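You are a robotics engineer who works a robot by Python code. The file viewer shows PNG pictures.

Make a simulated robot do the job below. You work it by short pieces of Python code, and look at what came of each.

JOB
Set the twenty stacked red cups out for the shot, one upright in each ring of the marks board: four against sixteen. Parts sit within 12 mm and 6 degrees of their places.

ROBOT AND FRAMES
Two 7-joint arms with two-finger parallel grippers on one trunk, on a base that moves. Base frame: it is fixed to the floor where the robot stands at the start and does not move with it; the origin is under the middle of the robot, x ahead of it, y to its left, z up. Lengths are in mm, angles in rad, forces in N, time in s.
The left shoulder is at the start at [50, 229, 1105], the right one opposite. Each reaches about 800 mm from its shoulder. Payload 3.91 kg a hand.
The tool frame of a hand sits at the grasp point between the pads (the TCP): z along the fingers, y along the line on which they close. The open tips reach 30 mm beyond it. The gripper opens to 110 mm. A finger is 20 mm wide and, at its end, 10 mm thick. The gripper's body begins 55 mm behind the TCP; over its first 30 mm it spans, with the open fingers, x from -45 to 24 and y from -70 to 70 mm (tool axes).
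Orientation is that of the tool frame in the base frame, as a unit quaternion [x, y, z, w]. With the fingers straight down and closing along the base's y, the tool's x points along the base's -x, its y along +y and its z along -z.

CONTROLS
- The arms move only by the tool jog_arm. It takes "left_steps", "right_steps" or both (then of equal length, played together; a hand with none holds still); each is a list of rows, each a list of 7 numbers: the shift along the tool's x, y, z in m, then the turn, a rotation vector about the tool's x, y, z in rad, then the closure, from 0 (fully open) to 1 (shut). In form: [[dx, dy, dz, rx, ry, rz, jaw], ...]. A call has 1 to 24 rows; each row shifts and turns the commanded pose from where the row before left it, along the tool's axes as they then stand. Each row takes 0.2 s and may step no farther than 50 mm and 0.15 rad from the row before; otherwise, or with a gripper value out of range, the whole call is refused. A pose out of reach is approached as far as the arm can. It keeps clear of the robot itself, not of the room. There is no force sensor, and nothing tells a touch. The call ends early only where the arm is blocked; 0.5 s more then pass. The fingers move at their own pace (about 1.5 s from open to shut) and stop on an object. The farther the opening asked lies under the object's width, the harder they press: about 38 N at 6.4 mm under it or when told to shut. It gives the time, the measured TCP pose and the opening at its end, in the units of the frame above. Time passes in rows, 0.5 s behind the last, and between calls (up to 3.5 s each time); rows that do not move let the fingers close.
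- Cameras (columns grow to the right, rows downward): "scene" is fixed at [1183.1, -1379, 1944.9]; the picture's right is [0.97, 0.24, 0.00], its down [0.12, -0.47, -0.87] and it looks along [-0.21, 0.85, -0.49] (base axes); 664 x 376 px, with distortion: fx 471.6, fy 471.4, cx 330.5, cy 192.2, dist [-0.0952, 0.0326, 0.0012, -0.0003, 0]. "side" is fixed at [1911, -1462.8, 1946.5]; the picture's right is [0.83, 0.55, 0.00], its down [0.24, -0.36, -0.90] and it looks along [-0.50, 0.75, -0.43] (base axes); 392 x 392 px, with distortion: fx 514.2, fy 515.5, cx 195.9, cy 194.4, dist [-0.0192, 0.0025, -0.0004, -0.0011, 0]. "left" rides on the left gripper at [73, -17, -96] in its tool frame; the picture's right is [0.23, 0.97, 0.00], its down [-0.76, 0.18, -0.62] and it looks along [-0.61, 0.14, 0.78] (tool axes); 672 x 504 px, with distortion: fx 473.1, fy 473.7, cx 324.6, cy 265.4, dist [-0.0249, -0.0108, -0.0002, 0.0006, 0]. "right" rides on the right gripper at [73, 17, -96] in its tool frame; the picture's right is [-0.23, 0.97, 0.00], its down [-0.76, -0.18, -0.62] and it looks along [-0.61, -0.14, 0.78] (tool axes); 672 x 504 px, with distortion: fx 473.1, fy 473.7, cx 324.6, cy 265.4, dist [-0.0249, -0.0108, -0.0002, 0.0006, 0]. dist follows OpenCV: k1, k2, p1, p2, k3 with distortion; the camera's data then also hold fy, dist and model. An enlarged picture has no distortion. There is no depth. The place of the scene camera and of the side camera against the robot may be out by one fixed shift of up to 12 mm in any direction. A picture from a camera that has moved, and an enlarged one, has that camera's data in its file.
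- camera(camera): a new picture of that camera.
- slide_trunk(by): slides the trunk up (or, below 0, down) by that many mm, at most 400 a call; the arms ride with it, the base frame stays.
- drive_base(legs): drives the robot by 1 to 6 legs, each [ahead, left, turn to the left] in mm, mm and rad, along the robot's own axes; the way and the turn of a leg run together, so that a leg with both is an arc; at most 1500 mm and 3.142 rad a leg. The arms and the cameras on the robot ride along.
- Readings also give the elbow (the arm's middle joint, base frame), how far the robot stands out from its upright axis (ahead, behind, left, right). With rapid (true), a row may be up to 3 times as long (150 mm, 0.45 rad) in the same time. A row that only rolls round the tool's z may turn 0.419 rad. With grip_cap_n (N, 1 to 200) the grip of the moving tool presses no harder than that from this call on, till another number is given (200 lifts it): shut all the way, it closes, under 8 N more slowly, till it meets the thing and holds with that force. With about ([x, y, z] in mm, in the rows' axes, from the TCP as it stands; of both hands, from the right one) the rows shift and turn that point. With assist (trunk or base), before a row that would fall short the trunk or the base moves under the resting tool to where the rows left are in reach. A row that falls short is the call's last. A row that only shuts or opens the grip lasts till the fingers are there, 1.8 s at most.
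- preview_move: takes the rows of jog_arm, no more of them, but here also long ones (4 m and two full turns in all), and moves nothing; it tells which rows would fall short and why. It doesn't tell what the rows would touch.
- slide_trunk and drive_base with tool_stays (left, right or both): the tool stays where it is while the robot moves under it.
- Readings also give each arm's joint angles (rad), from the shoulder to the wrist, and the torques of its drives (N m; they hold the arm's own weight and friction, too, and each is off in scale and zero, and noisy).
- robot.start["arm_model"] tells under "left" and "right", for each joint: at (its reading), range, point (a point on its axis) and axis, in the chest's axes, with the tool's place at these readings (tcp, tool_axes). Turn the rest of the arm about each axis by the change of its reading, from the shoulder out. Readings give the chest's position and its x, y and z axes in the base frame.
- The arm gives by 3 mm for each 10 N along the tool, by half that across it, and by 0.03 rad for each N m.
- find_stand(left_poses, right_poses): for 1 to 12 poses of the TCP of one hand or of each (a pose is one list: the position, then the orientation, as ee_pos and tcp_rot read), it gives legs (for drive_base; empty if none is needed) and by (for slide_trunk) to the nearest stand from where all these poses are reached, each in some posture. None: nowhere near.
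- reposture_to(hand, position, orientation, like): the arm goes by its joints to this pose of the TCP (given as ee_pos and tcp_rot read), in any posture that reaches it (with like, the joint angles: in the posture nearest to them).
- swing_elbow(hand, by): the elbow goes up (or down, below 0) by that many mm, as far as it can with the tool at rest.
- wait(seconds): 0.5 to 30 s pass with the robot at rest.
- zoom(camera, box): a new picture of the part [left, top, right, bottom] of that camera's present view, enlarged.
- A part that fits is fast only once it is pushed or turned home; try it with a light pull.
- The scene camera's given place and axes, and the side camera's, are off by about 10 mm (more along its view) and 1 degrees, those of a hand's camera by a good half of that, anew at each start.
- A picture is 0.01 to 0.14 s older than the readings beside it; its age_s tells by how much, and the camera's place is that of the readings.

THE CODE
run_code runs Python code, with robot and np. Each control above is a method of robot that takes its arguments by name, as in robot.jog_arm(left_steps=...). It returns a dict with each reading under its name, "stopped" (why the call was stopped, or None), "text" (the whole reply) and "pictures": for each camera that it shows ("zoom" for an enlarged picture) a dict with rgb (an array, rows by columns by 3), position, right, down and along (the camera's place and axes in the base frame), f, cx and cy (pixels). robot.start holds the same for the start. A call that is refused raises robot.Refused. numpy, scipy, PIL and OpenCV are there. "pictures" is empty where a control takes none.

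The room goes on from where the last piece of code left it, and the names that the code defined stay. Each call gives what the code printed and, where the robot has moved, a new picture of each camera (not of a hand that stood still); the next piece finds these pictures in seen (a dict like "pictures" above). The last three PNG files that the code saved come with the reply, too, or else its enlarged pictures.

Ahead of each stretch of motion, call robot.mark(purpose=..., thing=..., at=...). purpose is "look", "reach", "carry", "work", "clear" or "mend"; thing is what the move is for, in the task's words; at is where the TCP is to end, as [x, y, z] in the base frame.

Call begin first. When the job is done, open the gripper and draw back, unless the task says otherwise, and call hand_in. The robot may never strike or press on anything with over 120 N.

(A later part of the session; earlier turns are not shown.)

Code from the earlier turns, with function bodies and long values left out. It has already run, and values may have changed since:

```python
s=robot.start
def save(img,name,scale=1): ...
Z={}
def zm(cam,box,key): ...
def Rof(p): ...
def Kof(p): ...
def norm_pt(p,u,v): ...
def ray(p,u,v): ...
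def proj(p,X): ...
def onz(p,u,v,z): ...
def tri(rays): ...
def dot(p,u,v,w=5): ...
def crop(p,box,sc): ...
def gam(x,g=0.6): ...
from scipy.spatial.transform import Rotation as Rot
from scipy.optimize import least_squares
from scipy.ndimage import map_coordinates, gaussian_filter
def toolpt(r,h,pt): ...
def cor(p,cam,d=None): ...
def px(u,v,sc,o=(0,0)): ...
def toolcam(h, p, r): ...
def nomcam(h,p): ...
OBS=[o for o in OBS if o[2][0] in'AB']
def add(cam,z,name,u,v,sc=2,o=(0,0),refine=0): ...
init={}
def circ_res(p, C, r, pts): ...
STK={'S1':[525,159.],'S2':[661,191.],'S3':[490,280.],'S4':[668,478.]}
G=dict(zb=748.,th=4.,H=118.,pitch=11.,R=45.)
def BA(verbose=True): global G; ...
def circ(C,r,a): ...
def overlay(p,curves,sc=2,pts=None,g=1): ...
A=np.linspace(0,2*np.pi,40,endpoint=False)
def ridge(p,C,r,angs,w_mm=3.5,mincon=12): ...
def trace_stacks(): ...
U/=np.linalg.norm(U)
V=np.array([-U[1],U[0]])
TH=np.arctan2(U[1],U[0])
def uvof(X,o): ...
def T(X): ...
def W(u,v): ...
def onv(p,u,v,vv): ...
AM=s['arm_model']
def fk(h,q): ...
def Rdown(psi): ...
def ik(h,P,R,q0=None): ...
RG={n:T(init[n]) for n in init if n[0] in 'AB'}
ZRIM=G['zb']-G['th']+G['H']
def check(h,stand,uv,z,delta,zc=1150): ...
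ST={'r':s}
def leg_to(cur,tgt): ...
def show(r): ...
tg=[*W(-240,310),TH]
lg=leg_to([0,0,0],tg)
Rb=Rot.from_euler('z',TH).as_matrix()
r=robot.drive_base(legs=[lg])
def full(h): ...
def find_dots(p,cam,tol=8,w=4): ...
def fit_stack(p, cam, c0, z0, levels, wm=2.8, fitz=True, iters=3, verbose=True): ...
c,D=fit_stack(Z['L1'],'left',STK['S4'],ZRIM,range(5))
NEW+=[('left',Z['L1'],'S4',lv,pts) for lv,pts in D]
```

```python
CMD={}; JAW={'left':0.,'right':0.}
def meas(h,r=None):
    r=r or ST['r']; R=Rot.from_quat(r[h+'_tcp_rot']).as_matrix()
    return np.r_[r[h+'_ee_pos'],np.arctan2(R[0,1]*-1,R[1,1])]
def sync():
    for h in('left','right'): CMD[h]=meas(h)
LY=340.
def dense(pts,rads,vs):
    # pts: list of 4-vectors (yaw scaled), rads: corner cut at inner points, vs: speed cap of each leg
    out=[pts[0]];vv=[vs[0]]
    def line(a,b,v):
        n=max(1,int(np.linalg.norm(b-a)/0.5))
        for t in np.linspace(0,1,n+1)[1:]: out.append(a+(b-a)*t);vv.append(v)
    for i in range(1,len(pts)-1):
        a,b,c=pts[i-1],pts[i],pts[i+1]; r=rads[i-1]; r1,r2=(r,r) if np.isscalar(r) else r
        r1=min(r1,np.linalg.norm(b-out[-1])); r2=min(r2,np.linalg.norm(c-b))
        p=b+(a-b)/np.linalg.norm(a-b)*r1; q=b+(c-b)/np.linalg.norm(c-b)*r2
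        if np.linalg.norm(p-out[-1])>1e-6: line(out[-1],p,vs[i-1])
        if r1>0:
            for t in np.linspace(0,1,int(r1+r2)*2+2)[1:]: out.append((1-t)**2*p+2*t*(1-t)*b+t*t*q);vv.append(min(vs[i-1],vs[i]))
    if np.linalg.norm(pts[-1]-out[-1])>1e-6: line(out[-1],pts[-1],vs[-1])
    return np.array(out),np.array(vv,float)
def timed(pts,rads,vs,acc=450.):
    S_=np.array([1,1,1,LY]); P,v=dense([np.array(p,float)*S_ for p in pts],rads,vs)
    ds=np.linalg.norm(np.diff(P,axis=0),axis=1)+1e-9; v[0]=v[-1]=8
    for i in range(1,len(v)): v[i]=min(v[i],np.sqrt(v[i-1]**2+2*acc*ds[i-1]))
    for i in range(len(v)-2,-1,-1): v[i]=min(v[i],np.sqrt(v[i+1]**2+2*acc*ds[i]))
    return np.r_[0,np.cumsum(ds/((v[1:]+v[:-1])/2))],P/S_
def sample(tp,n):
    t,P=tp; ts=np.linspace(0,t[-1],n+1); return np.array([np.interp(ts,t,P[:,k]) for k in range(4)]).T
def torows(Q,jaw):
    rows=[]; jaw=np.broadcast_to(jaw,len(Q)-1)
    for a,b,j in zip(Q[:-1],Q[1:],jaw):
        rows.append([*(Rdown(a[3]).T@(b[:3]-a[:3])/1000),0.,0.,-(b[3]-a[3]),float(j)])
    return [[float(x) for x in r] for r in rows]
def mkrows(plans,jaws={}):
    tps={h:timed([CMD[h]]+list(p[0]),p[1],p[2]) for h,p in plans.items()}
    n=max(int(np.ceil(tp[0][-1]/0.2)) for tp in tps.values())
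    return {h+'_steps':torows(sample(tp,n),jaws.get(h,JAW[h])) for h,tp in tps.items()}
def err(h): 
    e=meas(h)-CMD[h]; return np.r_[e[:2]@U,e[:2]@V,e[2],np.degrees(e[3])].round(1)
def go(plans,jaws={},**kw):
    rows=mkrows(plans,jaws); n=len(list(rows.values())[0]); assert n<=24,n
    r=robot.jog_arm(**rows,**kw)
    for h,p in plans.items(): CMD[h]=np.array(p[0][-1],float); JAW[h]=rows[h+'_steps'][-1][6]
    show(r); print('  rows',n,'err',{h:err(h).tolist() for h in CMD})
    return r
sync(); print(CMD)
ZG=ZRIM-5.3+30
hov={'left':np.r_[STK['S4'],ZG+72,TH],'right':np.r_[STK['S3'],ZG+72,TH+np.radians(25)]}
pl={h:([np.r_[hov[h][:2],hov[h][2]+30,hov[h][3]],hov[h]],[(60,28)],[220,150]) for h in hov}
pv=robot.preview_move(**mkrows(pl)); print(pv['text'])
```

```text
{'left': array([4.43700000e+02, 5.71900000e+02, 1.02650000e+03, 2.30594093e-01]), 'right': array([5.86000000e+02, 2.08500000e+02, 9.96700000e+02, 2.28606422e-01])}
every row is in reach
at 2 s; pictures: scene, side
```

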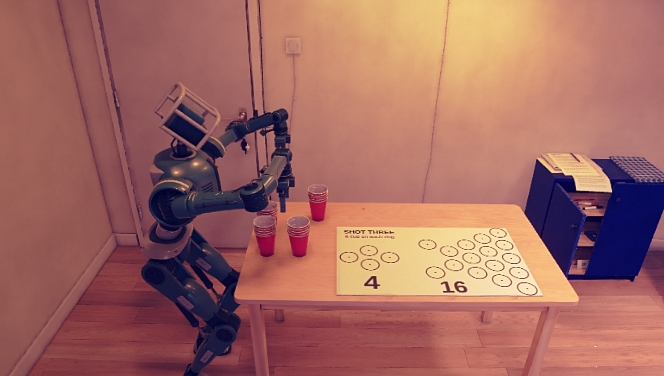

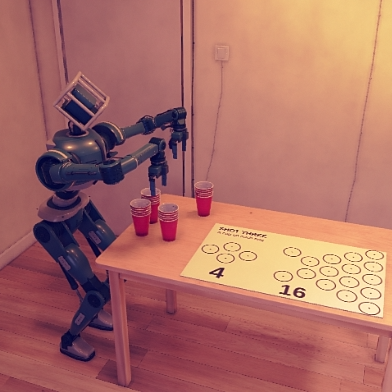

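```python
robot.mark(purpose='reach',thing='stacks of red cups',at=hov['left'][:3].round().tolist())
r=go(pl)
Z['R2']=full('right');Z['L2']=full('left')
c,D=fit_stack(Z['R2'],'right',STK['S3'],ZRIM,range(5))
c,D=fit_stack(Z['L2'],'left',STK['S4'],ZRIM,range(5))
save(np.hstack([overlay(cor(Z[k],h),[circ([*STK[n],ZRIM+G['pitch']*l],G['R'],A) for n in STK for l in (0,4)],1) for k,h in(('L2','left'),('R2','right'))]),'a.png')
a=zm('scene',[235,170,345,232],'sc2'); b=zm('side',[130,135,230,235],'sd2')
def fingers(h):
    o=ST['r'][h+'_opening']/2
    return [np.array([toolpt(ST['r'],h,[x,y*(o+d),30]) for x in(-9.5,9.5) for d in(0,10)]) for y in(-1,1)]
save(overlay(cor(a,'scene'),fingers('left')+fingers('right'),2),'b.png');save(overlay(cor(b,'side'),fingers('left')+fingers('right'),3),'c.png')
```

```text
stopped None t 4.2 base [-245.8   307.     -0.72] chest z 1103.8
  left uvz [295.9 591.6 950.3] yaw -0.2 tilt [-0.11 -0.01] open 109.9 elbow z 1075.5 q [1.428, 0.784, -1.229, 1.395, 1.426, -1.791, 0.586]
  right uvz [ 77.3 432.3 949.7] yaw 24.7 tilt [0.29 0.22] open 110.1 elbow z 1143.6 q [1.696, -0.129, -1.566, 1.614, -1.452, 1.553, -1.847]
  rows 9 err {'left': [0.0, -0.7, -0.9, -0.2], 'right': [-0.4, 0.4, -1.5, -0.3]}
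right fit [ 79.8 432.3 851.1] d [ 2.   0.9 -3.4] n [(0, 3), (1, 4), (2, 4), (3, 7), (4, 56)] rms 1.07
left fit [297.9 592.  850.6] d [ 2.1  0.2 -3.9] n [(0, 5), (1, 7), (2, 6), (3, 9), (4, 44)] rms 1.88
sc2 6.01 times; it has an f, cx and cy of its own 2835.4 576.5 135.2 (377, 664, 3)
sd2 3.92 times; it has an f, cx and cy of its own 2014.8 258.2 232.5 (392, 392, 3)
at 4 s; pictures: scene, right, left, side, a.png, b.png, c.png
```

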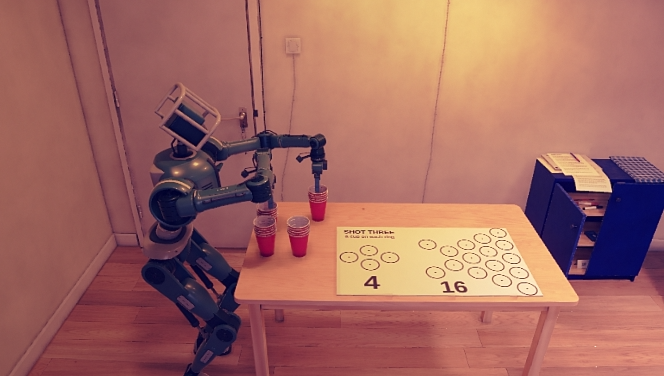

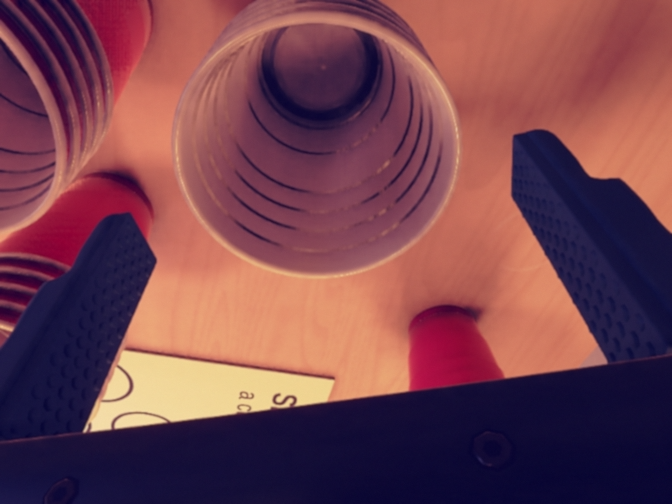

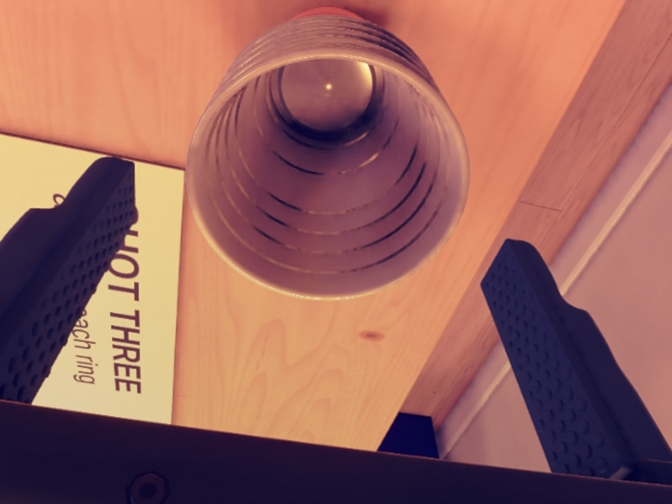

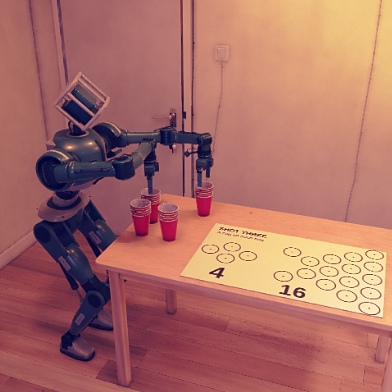

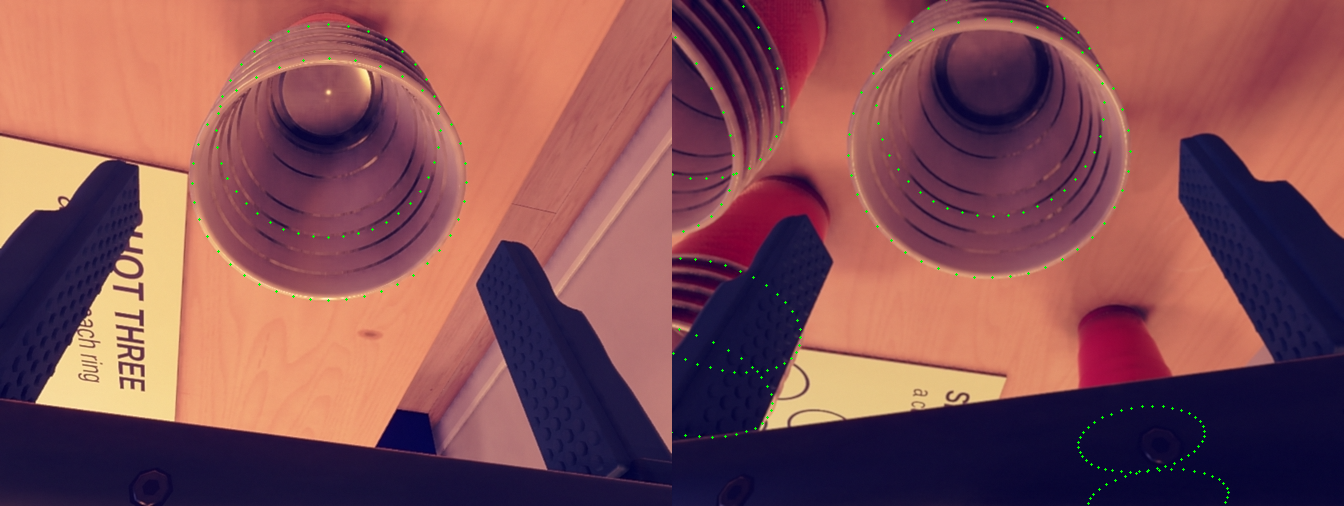

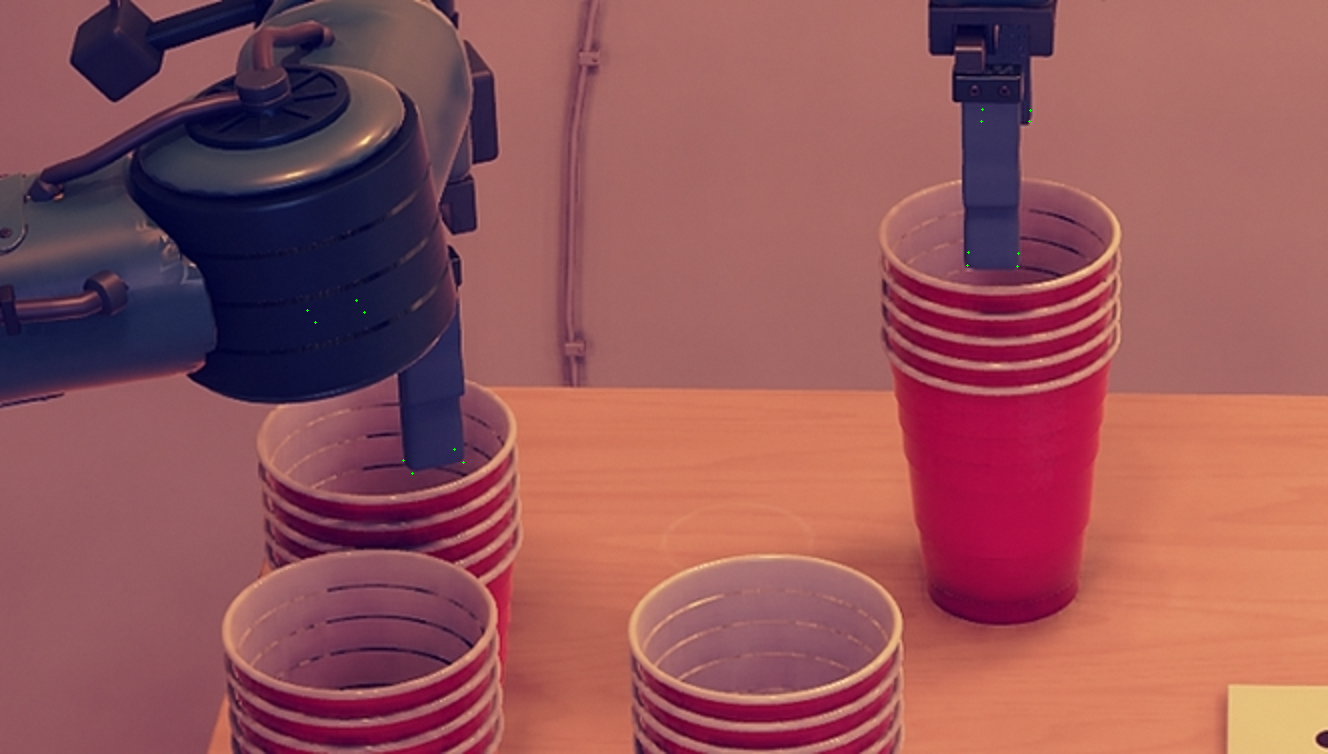

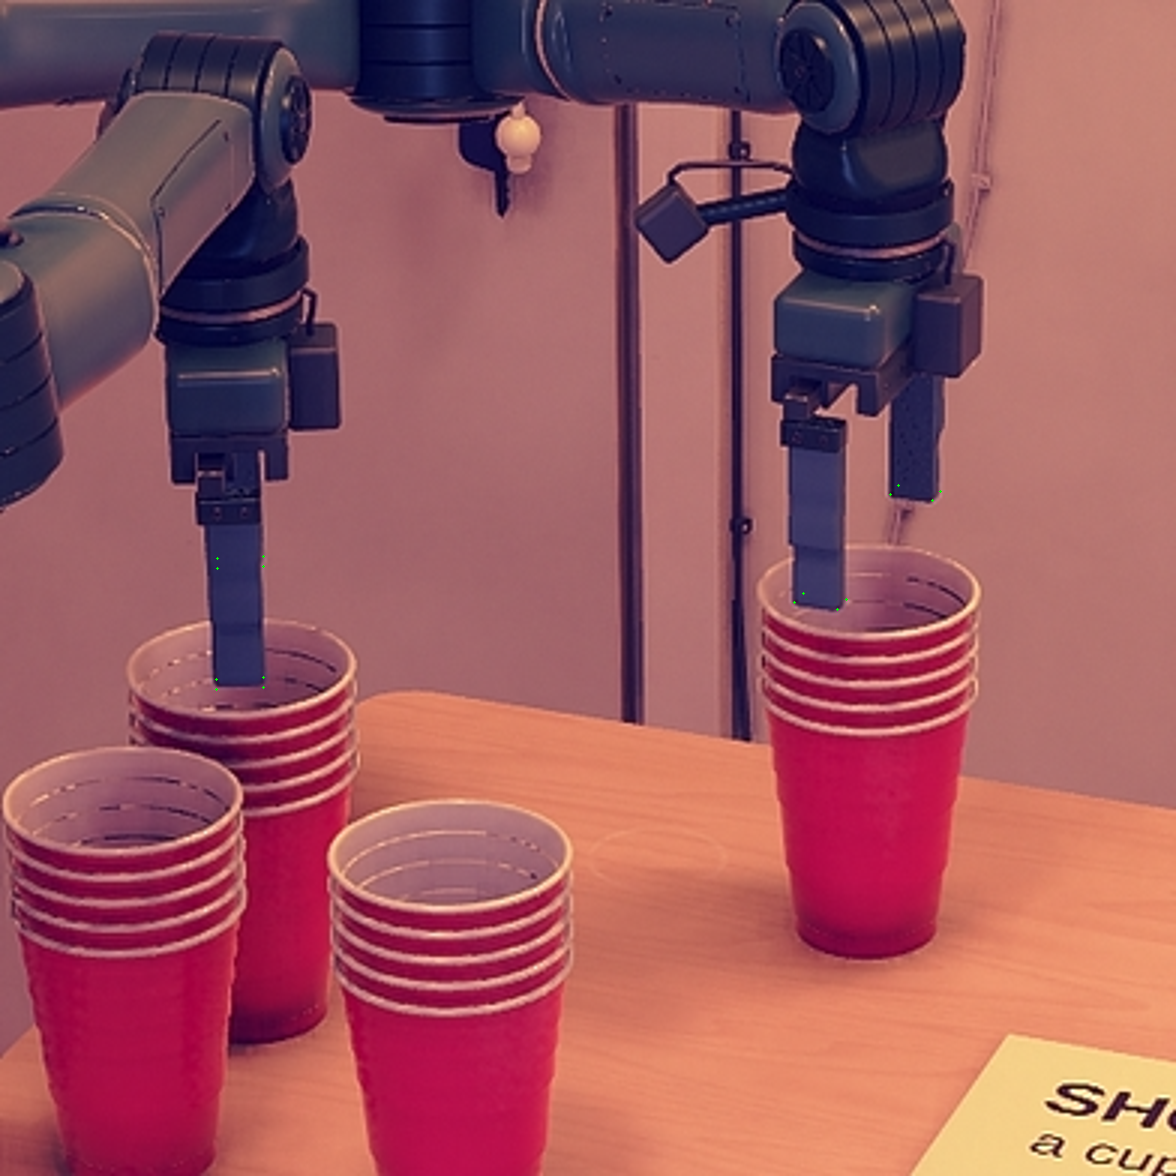

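```python
def blend(hs=('left','right'),g=0.5):
    for h in hs: CMD[h]=CMD[h]+g*(meas(h)-CMD[h])
blend()
ZG=ZRIM-5.5+30
tg={h:np.r_[hov[h][:2],ZG,hov[h][3]] for h in hov}
robot.mark(purpose='reach',thing='stacks of red cups',at=tg['left'][:3].round().tolist())
pl={h:([np.r_[tg[h][:2],CMD[h][2]-15,tg[h][3]],tg[h]],[5],[100,100]) for h in tg}
rows=mkrows(pl)
for k in rows: rows[k]+=[[0,0,0,0,0,0,0.],[0,0,0,0,0,0,0.25]]
r=robot.jog_arm(**rows,grip_cap_n=14)
for h in tg: CMD[h]=tg[h].copy(); JAW[h]=0.25
show(r); print({h:err(h) for h in CMD})
Z['R3']=full('right');Z['L3']=full('left')
a=zm('scene',[262,175,372,237],'sc3'); b=zm('side',[170,160,236,226],'sd3'); c=zm('side',[118,165,184,231],'sd3b')
save(overlay(cor(a,'scene'),fingers('left'),2),'a.png');save(np.hstack([overlay(cor(c,'side'),fingers('right'),2),overlay(cor(b,'side'),fingers('left'),2)]),'b.png')
```

```text
stopped None t 7.4 base [-245.8   307.     -0.72] chest z 1103.8
  left uvz [295.7 593.2 877.5] yaw -0.2 tilt [0. 0.] open 93.6 elbow z 1047.6 q [1.293, 0.791, -1.251, 1.395, 1.358, -1.653, 0.574]
  right uvz [ 76.7 430.3 880. ] yaw 25.3 tilt [0.18 0.18] open 93.1 elbow z 1106.5 q [1.585, -0.131, -1.693, 1.621, -1.567, 1.445, -1.843]
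{'left': array([-0.2,  0.9, -1.5, -0.2]), 'right': array([-1. , -1.6,  1. ,  0.3])}
sc3 6.03 times; it has an f, cx and cy of its own 2842.1 413.5 104.8 (377, 664, 3)
sd3 5.93 times; it has an f, cx and cy of its own 3050.9 153.8 204.2 (392, 392, 3)
sd3b 5.94 times; it has an f, cx and cy of its own 3054.7 462.6 174.5 (392, 392, 3)
at 7 s; pictures: scene, right, left, side, a.png, b.png
```

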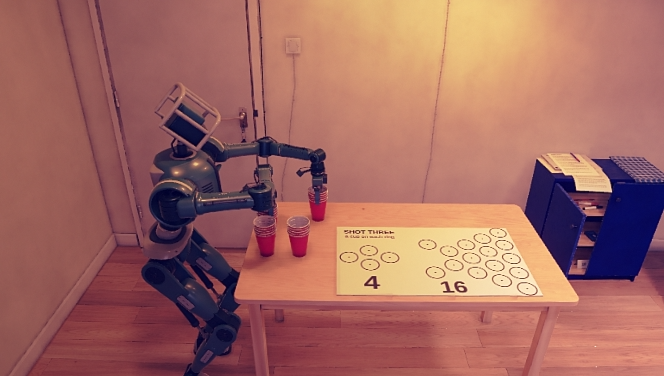

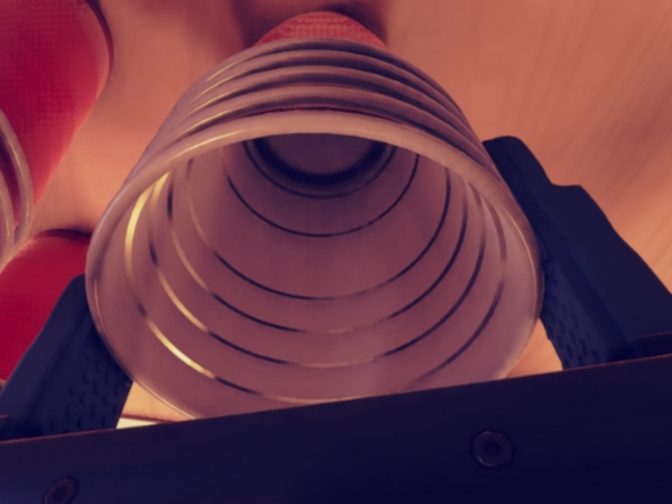

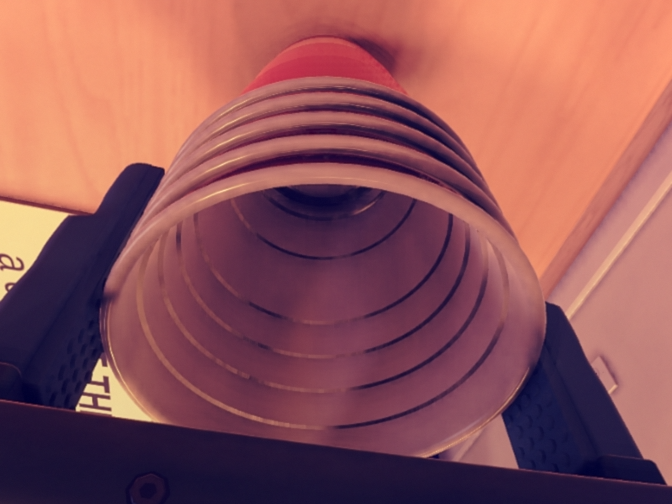

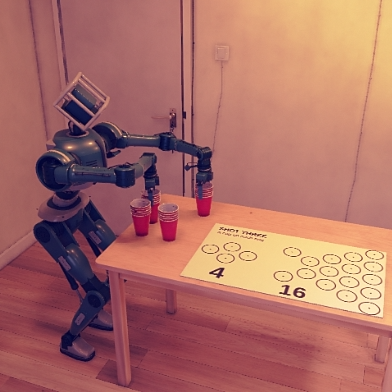

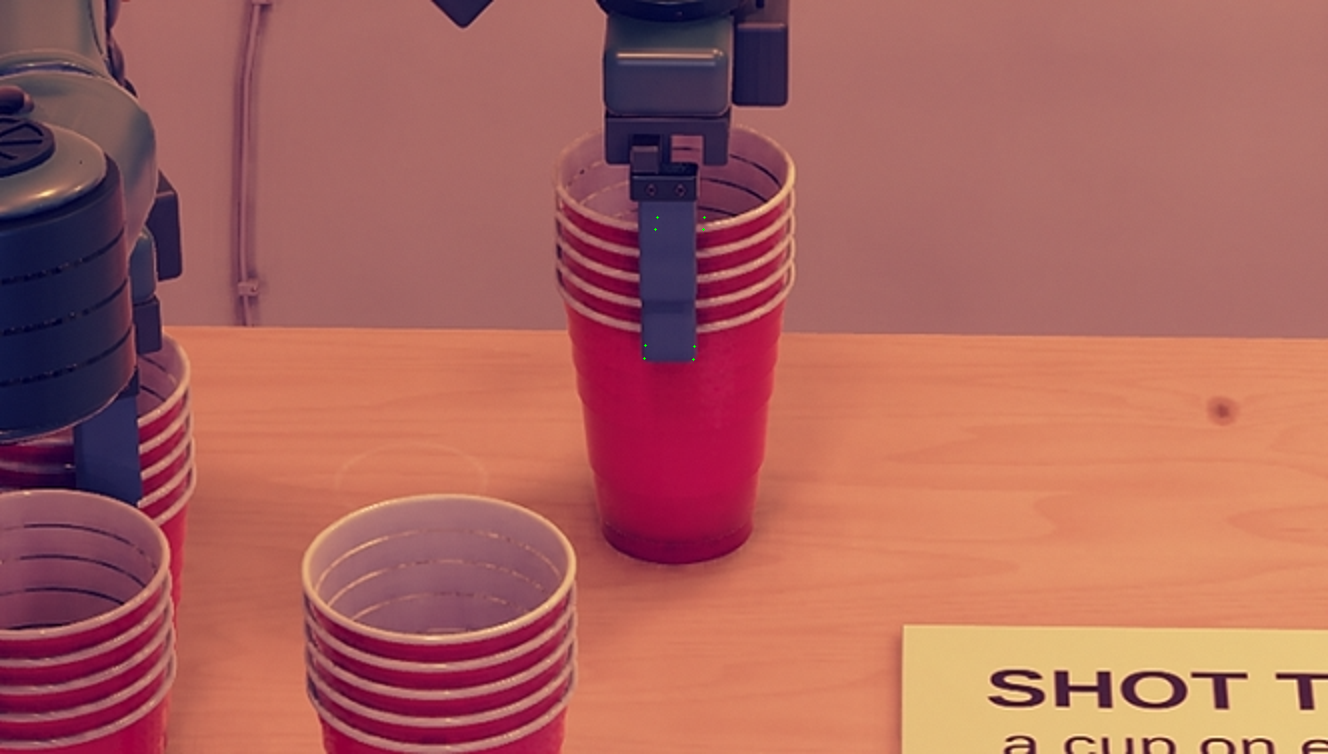

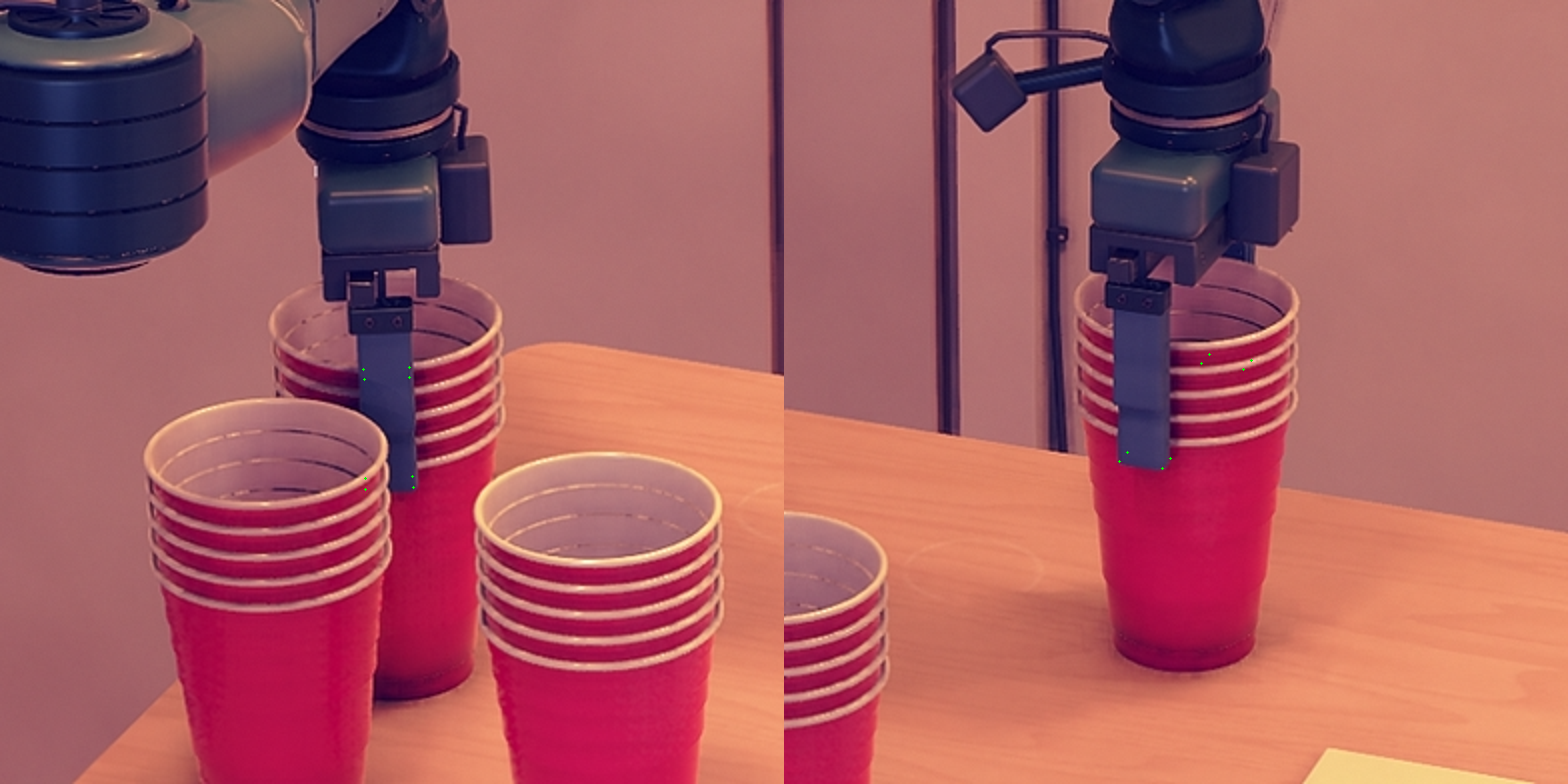

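```python
RB,RHO=45.8,1.7
def edge_pts(q,g,C,side,angs,w_mm=1.6,pol=0,mincon=2.0):
    # silhouette of the bead: side=+1 outer, -1 inner
    out=[]
    c2=proj(q,C)[0]
    for a in angs:
        X=circ(C,RB,np.array([a,a+1e-3])); uv=proj(q,X); t=uv[1]-uv[0]; t/=np.linalg.norm(t); n=np.array([-t[1],t[0]])
        if n@(uv[0]-c2)<0: n=-n
        k=q['f']/((X[0]-q['position'])@q['along']); ts=np.linspace(-w_mm*k,w_mm*k,33)+side*RHO*k; P=uv[0]+ts[:,None]*n
        if P.min()<6 or P[:,0].max()>g.shape[1]-6 or P[:,1].max()>g.shape[0]-6: continue
        v=map_coordinates(g,[P[:,1],P[:,0]],order=1); d=np.gradient(v,ts)*-side
        d=np.abs(d) if pol==0 else d
        i=np.argmax(d)
        if i<2 or i>30 or d[i]<mincon: continue
        out.append(np.r_[P[i],k])
    return np.array(out).reshape(-1,3)
def inhand(h,p,n,c0=None,draw=True):
    # lowest of n beads, in a frame like the tool's (x toward camera, y closing, z along fingers)
    q=cor(nomcam(h,p),h); g=gaussian_filter(p['rgb'].astype(float)[...,1:].mean(2),1.0)
    c=np.array([0,0,24.5]) if c0 is None else np.array(c0,float)
    for w in(2.5,1.6,1.2):
        D=[]
        top=lambda c,l:np.array([c[0],c[1],c[2]-l*G['pitch']])
        D.append((n-1,-1,edge_pts(q,g,top(c,n-1),-1,np.linspace(-0.9,0.9,24),w,1)))
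        D.append((n-1,1,edge_pts(q,g,top(c,n-1),1,np.r_[np.linspace(1.35,2.3,14),np.linspace(-2.3,-1.35,14)],w,0,4)))
        D.append((0,1,edge_pts(q,g,top(c,0),1,np.linspace(-0.9,0.9,20),w,0)))
        if n==1: D.append((0,1,edge_pts(q,g,top(c,0),1,np.linspace(2.3,3.98,14),w,0,3)))
        f=lambda x:np.concatenate([circ_res(q,top(x,l),RB,P[:,:2])/P[:,2]-sd*RHO for l,sd,P in D if len(P)])
        so=least_squares(f,c,loss='cauchy',f_scale=0.25); c=so.x
    im=overlay(q,[circ(top(c,l),RB,A) for l in {0,n-1}],1,np.vstack([P[:,:2] for _,_,P in D])) if draw else None
    print(f'{h} in hand: x {c[0]:.1f} y {c[1]:.1f} tip under lowest rim {30-c[2]:.1f}  pts',[len(P) for _,_,P in D],'med res',np.median(np.abs(so.fun)).round(2))
    return c,im
c1,i1=inhand('left',Z['L3'],5); c2,i2=inhand('right',Z['R3'],5)
save(np.hstack([i1,i2]),'a.png')
for h,k,n in(('left','L3','S4'),('right','R3','S3')):
    m=meas(h); print(h,(Rdown(m[3]).T@(np.r_[STK[n],ZRIM]-m[:3])).round(1))
print(inhand('left',Z['L2'],5,[0,0,96])[0],inhand('right',Z['R2'],5,[0,0,96])[0])
```

```text
left in hand: x -1.8 y 0.1 tip under lowest rim 4.0  pts [18, 26, 17] med res 0.2
right in hand: x -1.7 y -1.4 tip under lowest rim 1.7  pts [20, 17, 16] med res 0.25
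left [-0.2 -0.9 23. ]
right [-1.6  1.1 25.5]
left in hand: x -2.8 y 1.7 tip under lowest rim -72.7  pts [23, 20, 20] med res 0.22
right in hand: x -2.0 y -0.8 tip under lowest rim -72.9  pts [24, 26, 9] med res 0.24
[ -2.78670264   1.68111344 102.66042507] [ -1.97658406  -0.75366807 102.87051732]
at 7 s; pictures: a.png
```

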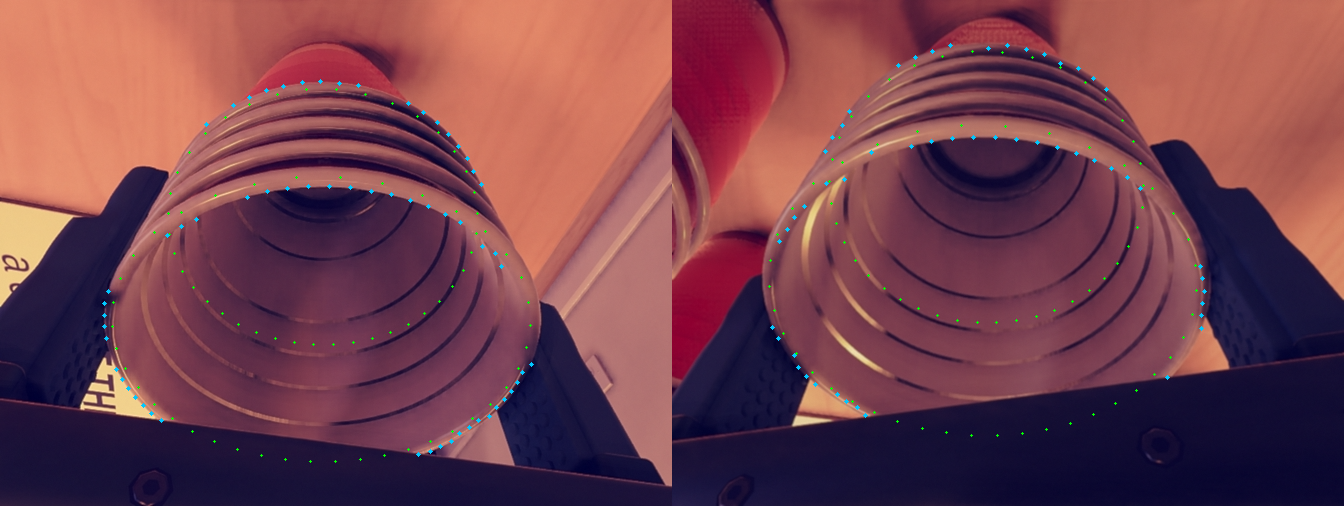

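```python
def line_pts(q,dog,C,r,angs,w_mm,mincon=2.0):
    out=[]
    for a in angs:
        X=circ(C,r,np.array([a,a+1e-3])); uv=proj(q,X); t=uv[1]-uv[0]; t/=np.linalg.norm(t); n=np.array([-t[1],t[0]])
        k=q['f']/((X[0]-q['position'])@q['along']); ts=np.linspace(-w_mm*k,w_mm*k,41); P=uv[0]+ts[:,None]*n
        if P.min()<6 or P[:,0].max()>dog.shape[1]-6 or P[:,1].max()>dog.shape[0]-6: continue
        v=np.abs(map_coordinates(dog,[P[:,1],P[:,0]],order=1)); i=np.argmax(v)
        if i<3 or i>37 or v[i]<mincon: continue
        out.append(np.r_[P[i],k])
    return np.array(out).reshape(-1,3)
def dogof(p):
    g=p['rgb'].astype(float).mean(2); return gaussian_filter(g,1.0)-gaussian_filter(g,3.0)
q=cor(nomcam('left',Z['L3']),'left'); ztop=23.5-4*G['pitch']; RINGS=[]
for uv in[(325,424),(325,386),(322,355),(322,321),(322,256)]:
    o_,d=ray(q,*uv); ts=np.linspace(80,260,2000); X=o_+ts[:,None]*d; dep=X[:,2]-ztop
    e=np.hypot(X[:,0],X[:,1])-(44.0-0.135*dep); e[X[:,0]>0]=99; i=np.argmin(np.abs(e)); RINGS.append([44-0.135*dep[i],dep[i]])
RINGS=np.array(RINGS); print(RINGS.round(1))
views=[('left','L3',[0,0,23.5]),('right','R3',[-1,0,24.8]),('left','L2',[0,0,96.]),('right','R2',[0,0,95.5])]
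C_=np.array([v[2] for v in views],float); C0=C_.copy()
FAR=np.linspace(np.pi-1.35,np.pi+1.35,30)
for w in(2.5,1.5,1.0):
    D=[]
    for i,(h,k,_) in enumerate(views):
        q=cor(nomcam(h,Z[k]),h); dg=dogof(Z[k]); g=gaussian_filter(Z[k]['rgb'].astype(float)[...,1:].mean(2),1.0)
        for j,(r_,d_) in enumerate(RINGS):
            D.append((i,q,j,line_pts(q,dg,C_[i]+[0,0,-4*G['pitch']+d_],r_,FAR,w*(1 if i<2 else 0.8))))
        D.append((i,q,-1,edge_pts(q,g,C_[i]+[0,0,-4*G['pitch']],-1,np.linspace(-0.9,0.9,24),w,1)))
    def f(x):
        C=x[:12].reshape(4,3); Rg=x[12:22].reshape(5,2); rb=x[22]; out=[]
        for i,q,j,P in D:
            if not len(P): continue
            if j>=0: out.append(circ_res(q,C[i]+[0,0,-4*G['pitch']+Rg[j,1]],Rg[j,0],P[:,:2])/P[:,2])
            else: out.append(circ_res(q,C[i]+[0,0,-4*G['pitch']],rb,P[:,:2])/P[:,2]+RHO)
        out.append((C-C0).ravel()*0.25); return np.concatenate(out)
    so=least_squares(f,np.r_[C_.ravel(),RINGS.ravel(),RB],loss='cauchy',f_scale=0.25)
    C_=so.x[:12].reshape(4,3);RINGS=so.x[12:22].reshape(5,2);RB=so.x[22]
print(C_.round(1),RINGS.round(1),RB,np.median(np.abs(so.fun)))
ims=[overlay([d for d in D if d[0]==i][0][1],[circ(C_[i]+[0,0,-4*G['pitch']+d_],r_,A) for r_,d_ in RINGS],1,np.vstack([d[3][:,:2] for d in D if d[0]==i])) for i in range(4)]
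save(np.vstack([np.hstack(ims[:2]),np.hstack(ims[2:])]),'a.png')
```

```text
[[42.5 11.4]
 [40.8 23.8]
 [39.3 35.1]
 [37.4 49. ]
 [33.  81.2]]
[[-0.5 -0.2 28.3]
 [-0.1  0.2 29.9]
 [ 1.3  0.8 95.9]
 [ 1.6 -0.1 97.8]] [[40.9  6. ]
 [39.8 18. ]
 [38.5 30.3]
 [37.  44.1]
 [33.5 75.8]] 43.35174396212556 0.09186337934415012
at 7 s; pictures: a.png
```

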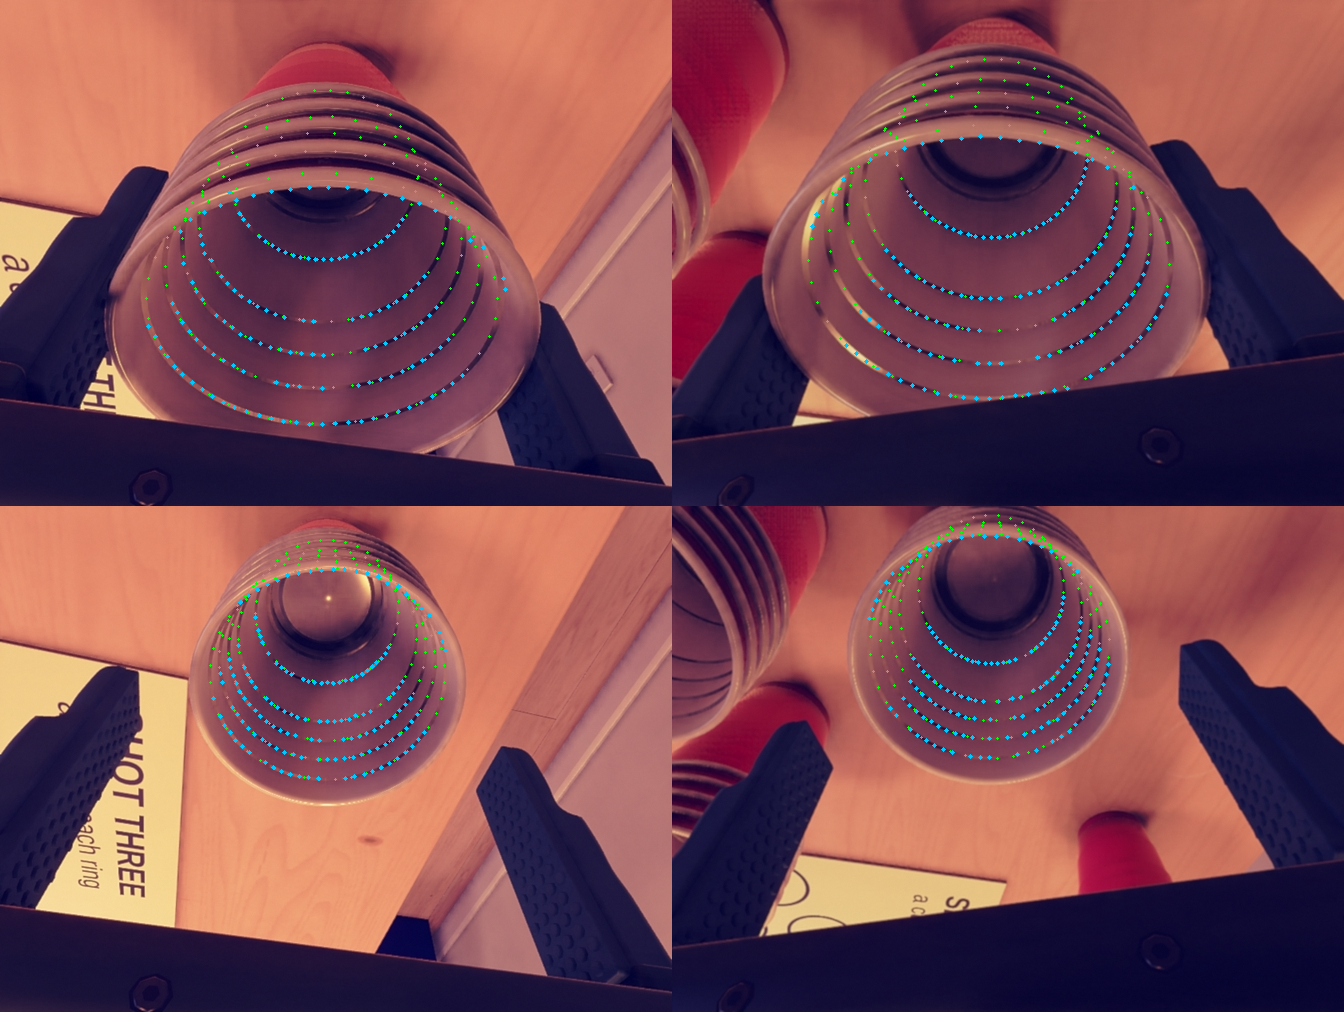

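```python
def f(x):
    C=x[:12].reshape(4,3); Rg=x[12:24].reshape(6,2); out=[]
    for i,q,j,P in D:
        if len(P): out.append(circ_res(q,C[i]+[0,0,-4*G['pitch']+Rg[j,1]],Rg[j,0],P[:,:2])/3.5)
    return np.concatenate(out)
C0=np.array([[0,0,23.3],[-0.8,0,24.9],[0,0,95.3],[0,0,95.8]])
def ff(x):
    r=f(x); return np.r_[np.sign(r)*0.25*np.sqrt(np.log1p((r/0.25)**2)),(x[:12]-C0.ravel())*np.tile([.3,.3,2],4)]
so=least_squares(ff,np.r_[C0.ravel(),RINGS.ravel(),43,0])
C_=so.x[:12].reshape(4,3);RINGS6=so.x[12:24].reshape(6,2); print(C_.round(1),RINGS6.round(1),np.median(np.abs(f(so.x))))
def inhand(h,p,n,c0=None,quiet=False):
    q=cor(nomcam(h,p),h); dg=dogof(p); g=gaussian_filter(p['rgb'].astype(float)[...,1:].mean(2),1.0)
    c=np.array([0,0,24.5]) if c0 is None else np.array(c0,float); up=-(n-1)*G['pitch']
    for w in(3,2,1.2):
        D=[(j,line_pts(q,dg,c+[0,0,up+RINGS6[j,1]],RINGS6[j,0],FAR,w)) for j in range(5)]
        P=[]
        for a in np.linspace(-0.9,0.9,24):
            X=circ(c+[0,0,up+RINGS6[5,1]],RINGS6[5,0],np.array([a,a+1e-3])); uv=proj(q,X); t=uv[1]-uv[0]; t/=np.linalg.norm(t); nn=np.array([-t[1],t[0]]); nn*=-np.sign(nn[1])
            k=q['f']/((X[0]-q['position'])@q['along']); ts=np.linspace(-w*k,w*k,41); Q=uv[0]+ts[:,None]*nn
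            if Q.min()<6: continue
            d=np.gradient(map_coordinates(g,[Q[:,1],Q[:,0]],order=1),ts); i=np.argmax(d)
            if 1<i<39 and d[i]>2: P.append(np.r_[Q[i],k])
        D.append((5,np.array(P).reshape(-1,3)))
        F=lambda x:np.concatenate([circ_res(q,x+[0,0,up+RINGS6[j,1]],RINGS6[j,0],P[:,:2])/3.5 for j,P in D if len(P)])
        so=least_squares(F,c,loss='cauchy',f_scale=0.25); c=so.x
    if not quiet: print(f'  {h} in hand ({n}): x {c[0]:.1f} y {c[1]:.1f} tip under lowest rim {30-c[2]:.1f}  pts',[len(P) for _,P in D],'med res',np.median(np.abs(so.fun)).round(2))
    return c
inhand('left',Z['L3'],5); inhand('right',Z['R3'],5)
```

```text
[[-2.9  0.3 23.3]
 [-2.4 -0.4 25.1]
 [-2.4  1.7 95.1]
 [-0.9 -0.7 95.8]] [[42.7 13.7]
 [41.4 26. ]
 [40.  38.7]
 [38.4 52.9]
 [34.7 85.6]
 [43.4  5.9]] 0.07293015077267882
  left in hand (5): x -2.9 y 0.3 tip under lowest rim 6.7  pts [29, 24, 25, 25, 27, 22] med res 0.09
  right in hand (5): x -2.6 y -0.4 tip under lowest rim 4.7  pts [29, 27, 27, 28, 30, 20] med res 0.1
at 7 s; pictures: none, as the robot has not moved
```

```python
XB=1.5
blend(g=0.4)
INH={'left':np.array([-1.4,0,23.3]),'right':np.array([-1.0,0,25.0])}
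ZC=ZG+190
tL=np.r_[W(230,530),ZC,TH]; tR=np.r_[W(190,150),ZC,TH]
pl={'left':([CMD['left']+[0,0,15,0],np.r_[CMD['left'][:2],ZC,CMD['left'][3]],tL],[0,(90,60)],[50,200,200]),
    'right':([CMD['right']+[0,0,15,0],np.r_[CMD['right'][:2],ZC,CMD['right'][3]],tR],[0,(35,25)],[50,200,200])}
pv=robot.preview_move(**mkrows(pl)); print(pv['text'])
if 'every row' in pv['text']:
    robot.mark(purpose='carry',thing='stacks of red cups',at=tL[:3].round().tolist())
    r=go(pl)
    inhand('left',full('left'),5); inhand('right',full('right'),5)
    a=zm('scene',[230,130,380,260],'t'); save(a['rgb'],'a.png',2)
```

```text
every row is in reach
stopped None t 11.1 base [-245.8   307.     -0.72] chest z 1107.1
  left uvz [ 232.8  530.  1069.3] yaw 0.1 tilt [ 0.24 -0.09] open 90.4 elbow z 1174.7 q [1.854, 0.792, -1.487, 1.614, 1.787, -1.84, 0.874]
  right uvz [ 190.3  150.2 1069.6] yaw 0.2 tilt [-0.1  -0.13] open 89.9 elbow z 1182.7 q [1.864, 0.66, -1.464, 1.737, -1.286, 1.815, -2.033]
  rows 16 err {'left': [2.8, 0.0, 0.3, 0.1], 'right': [0.3, 0.2, 0.6, 0.2]}
  left in hand (5): x 2.5 y -2.6 tip under lowest rim 7.3  pts [3, 6, 4, 3, 8, 24] med res 0.43
  right in hand (5): x 0.3 y 2.6 tip under lowest rim 6.8  pts [12, 5, 5, 4, 3, 17] med res 0.35
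t 2.88 times; it has an f, cx and cy of its own 1357.4 405.9 180.3 (377, 664, 3)
at 11 s; pictures: scene, right, left, side, a.png
```

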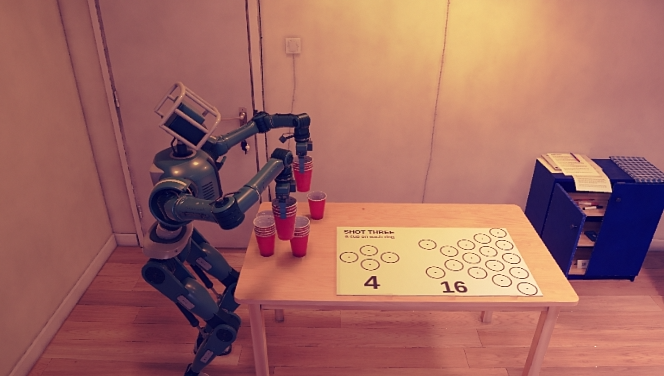

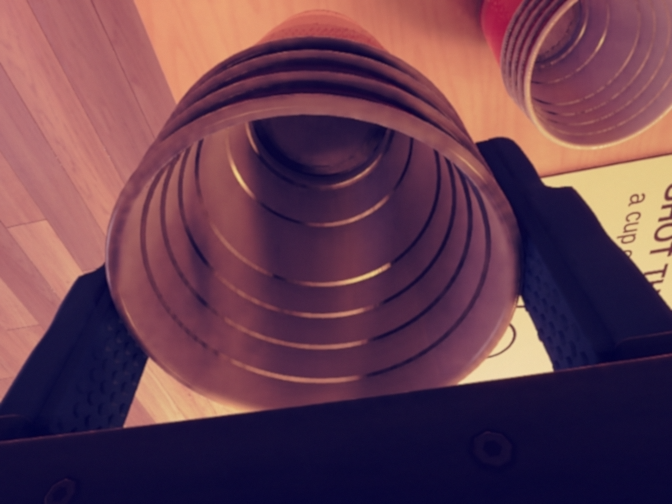

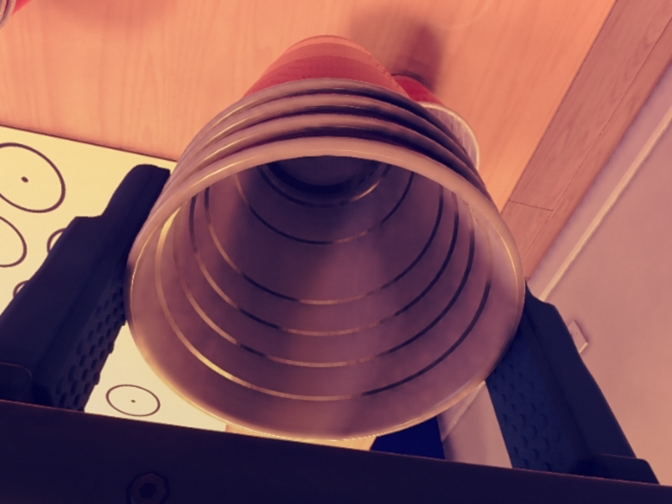

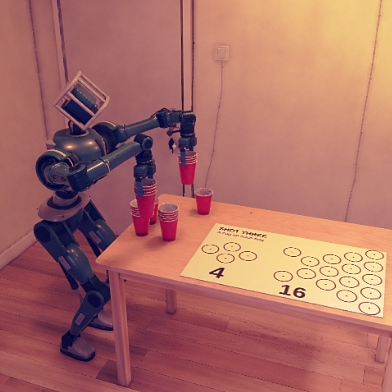

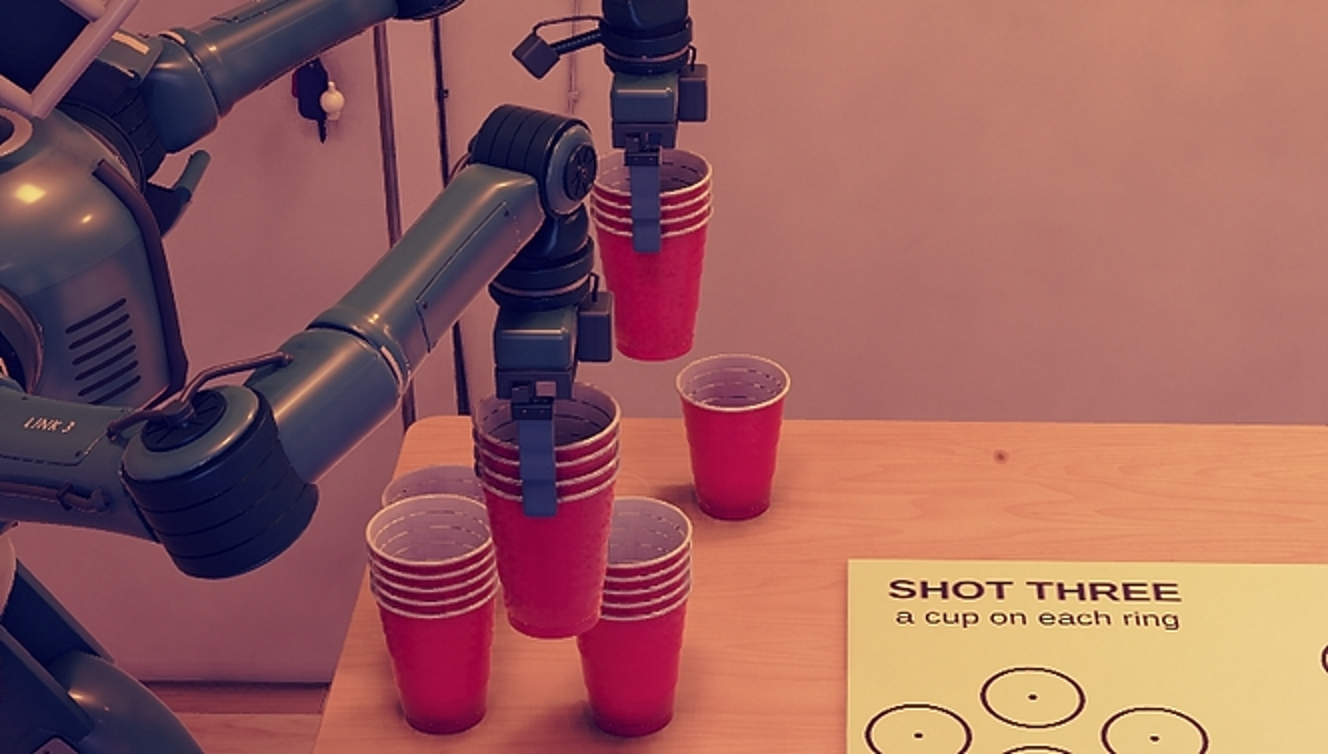

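```python
Z['L4']=full('left');Z['R4']=full('right')
inhand('left',Z['L4'],4); inhand('right',Z['R4'],4)
a=zm('scene',[250,135,360,197],'sc4'); b=zm('side',[155,130,221,196],'sd4'); c=zm('side',[115,160,181,226],'sd4b')
save(gam(crop(a,(230,0,420,377),4),0.7),'a.png');save(gam(np.hstack([crop(c,(90,0,330,300),3),crop(b,(80,30,320,330),3)]),0.7),'b.png')
print(r['text'])
for cam,box in(('scene',[262,175,372,237]),('side',[170,170,236,236])):
    p=robot.zoom(camera=cam,box=box)['pictures']['zoom']; fit_stack(p,cam,STK['S4'],ZRIM,[0],wm=3.5,fitz=False)
save(np.hstack([gam(Z['L4']['rgb']),gam(Z['R4']['rgb'])]),'c.png',1.3)
```

```text
left in hand (4): x -3.4 y 0.5 tip under lowest rim 6.6  pts [30, 27, 28, 29, 27, 23] med res 0.29
  right in hand (4): x -3.1 y -0.9 tip under lowest rim 7.2  pts [29, 29, 30, 28, 26, 21] med res 0.31
sc4 6.01 times; it has an f, cx and cy of its own 2835.4 485.9 346.7 (377, 664, 3)
sd4 5.94 times; it has an f, cx and cy of its own 3054.7 242.7 382.2 (392, 392, 3)
sd4b 5.94 times; it has an f, cx and cy of its own 3054.7 480.7 204.2 (392, 392, 3)
clock: 11.1
left_ee_pos: [599.0, 419.2, 1069.3]
left_tcp_rot: [-0.121, 0.993, -0.001, 0.002]
left_opening: 90.4
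left_joint angles: [1.854, 0.792, -1.487, 1.614, 1.787, -1.84, 0.874]
left_joint torques: [12.42, -1.13, 6.65, -1.32, 0.02, -0.02, 0.0]
left_elbow: [354.3, 574.6, 1174.7]
right_ee_pos: [648.6, 40.2, 1069.6]
right_tcp_rot: [-0.122, 0.993, -0.001, -0.001]
right_opening: 89.9
right_joint angles: [1.864, 0.66, -1.464, 1.737, -1.286, 1.815, -2.033]
right_joint torques: [9.17, -0.51, 3.72, -2.5, -0.08, 0.01, 0.03]
right_elbow: [565.3, -237.8, 1182.7]
left joints allow a turn about the tool's z of: [3.84, -2.094]
right joints allow a turn about the tool's z of: [5.411, -0.873]
trunk travel left (down, up): [-325.0, 178.0]
robot x, y, heading: [187.6, 88.1, 0.229]
stands out: [523.0, 295.0, 500.0, 467.0]
chest position: [187.8, 87.3, 1107.1]
chest axes: [[0.9737, 0.228, 0.0], [-0.228, 0.9737, 0.0001], [0.0001, -0.0001, 1.0]]
scene fit [297.3 585.1 854.5] d [ 3.1 -6.6  0. ] n [(0, 6)] rms 1.08
side fit [289.7 607.7 854.5] d [-9.7 13.5 -0. ] n [(0, 9)] rms 0.22
at 11 s; pictures: a.png, b.png, c.png
```

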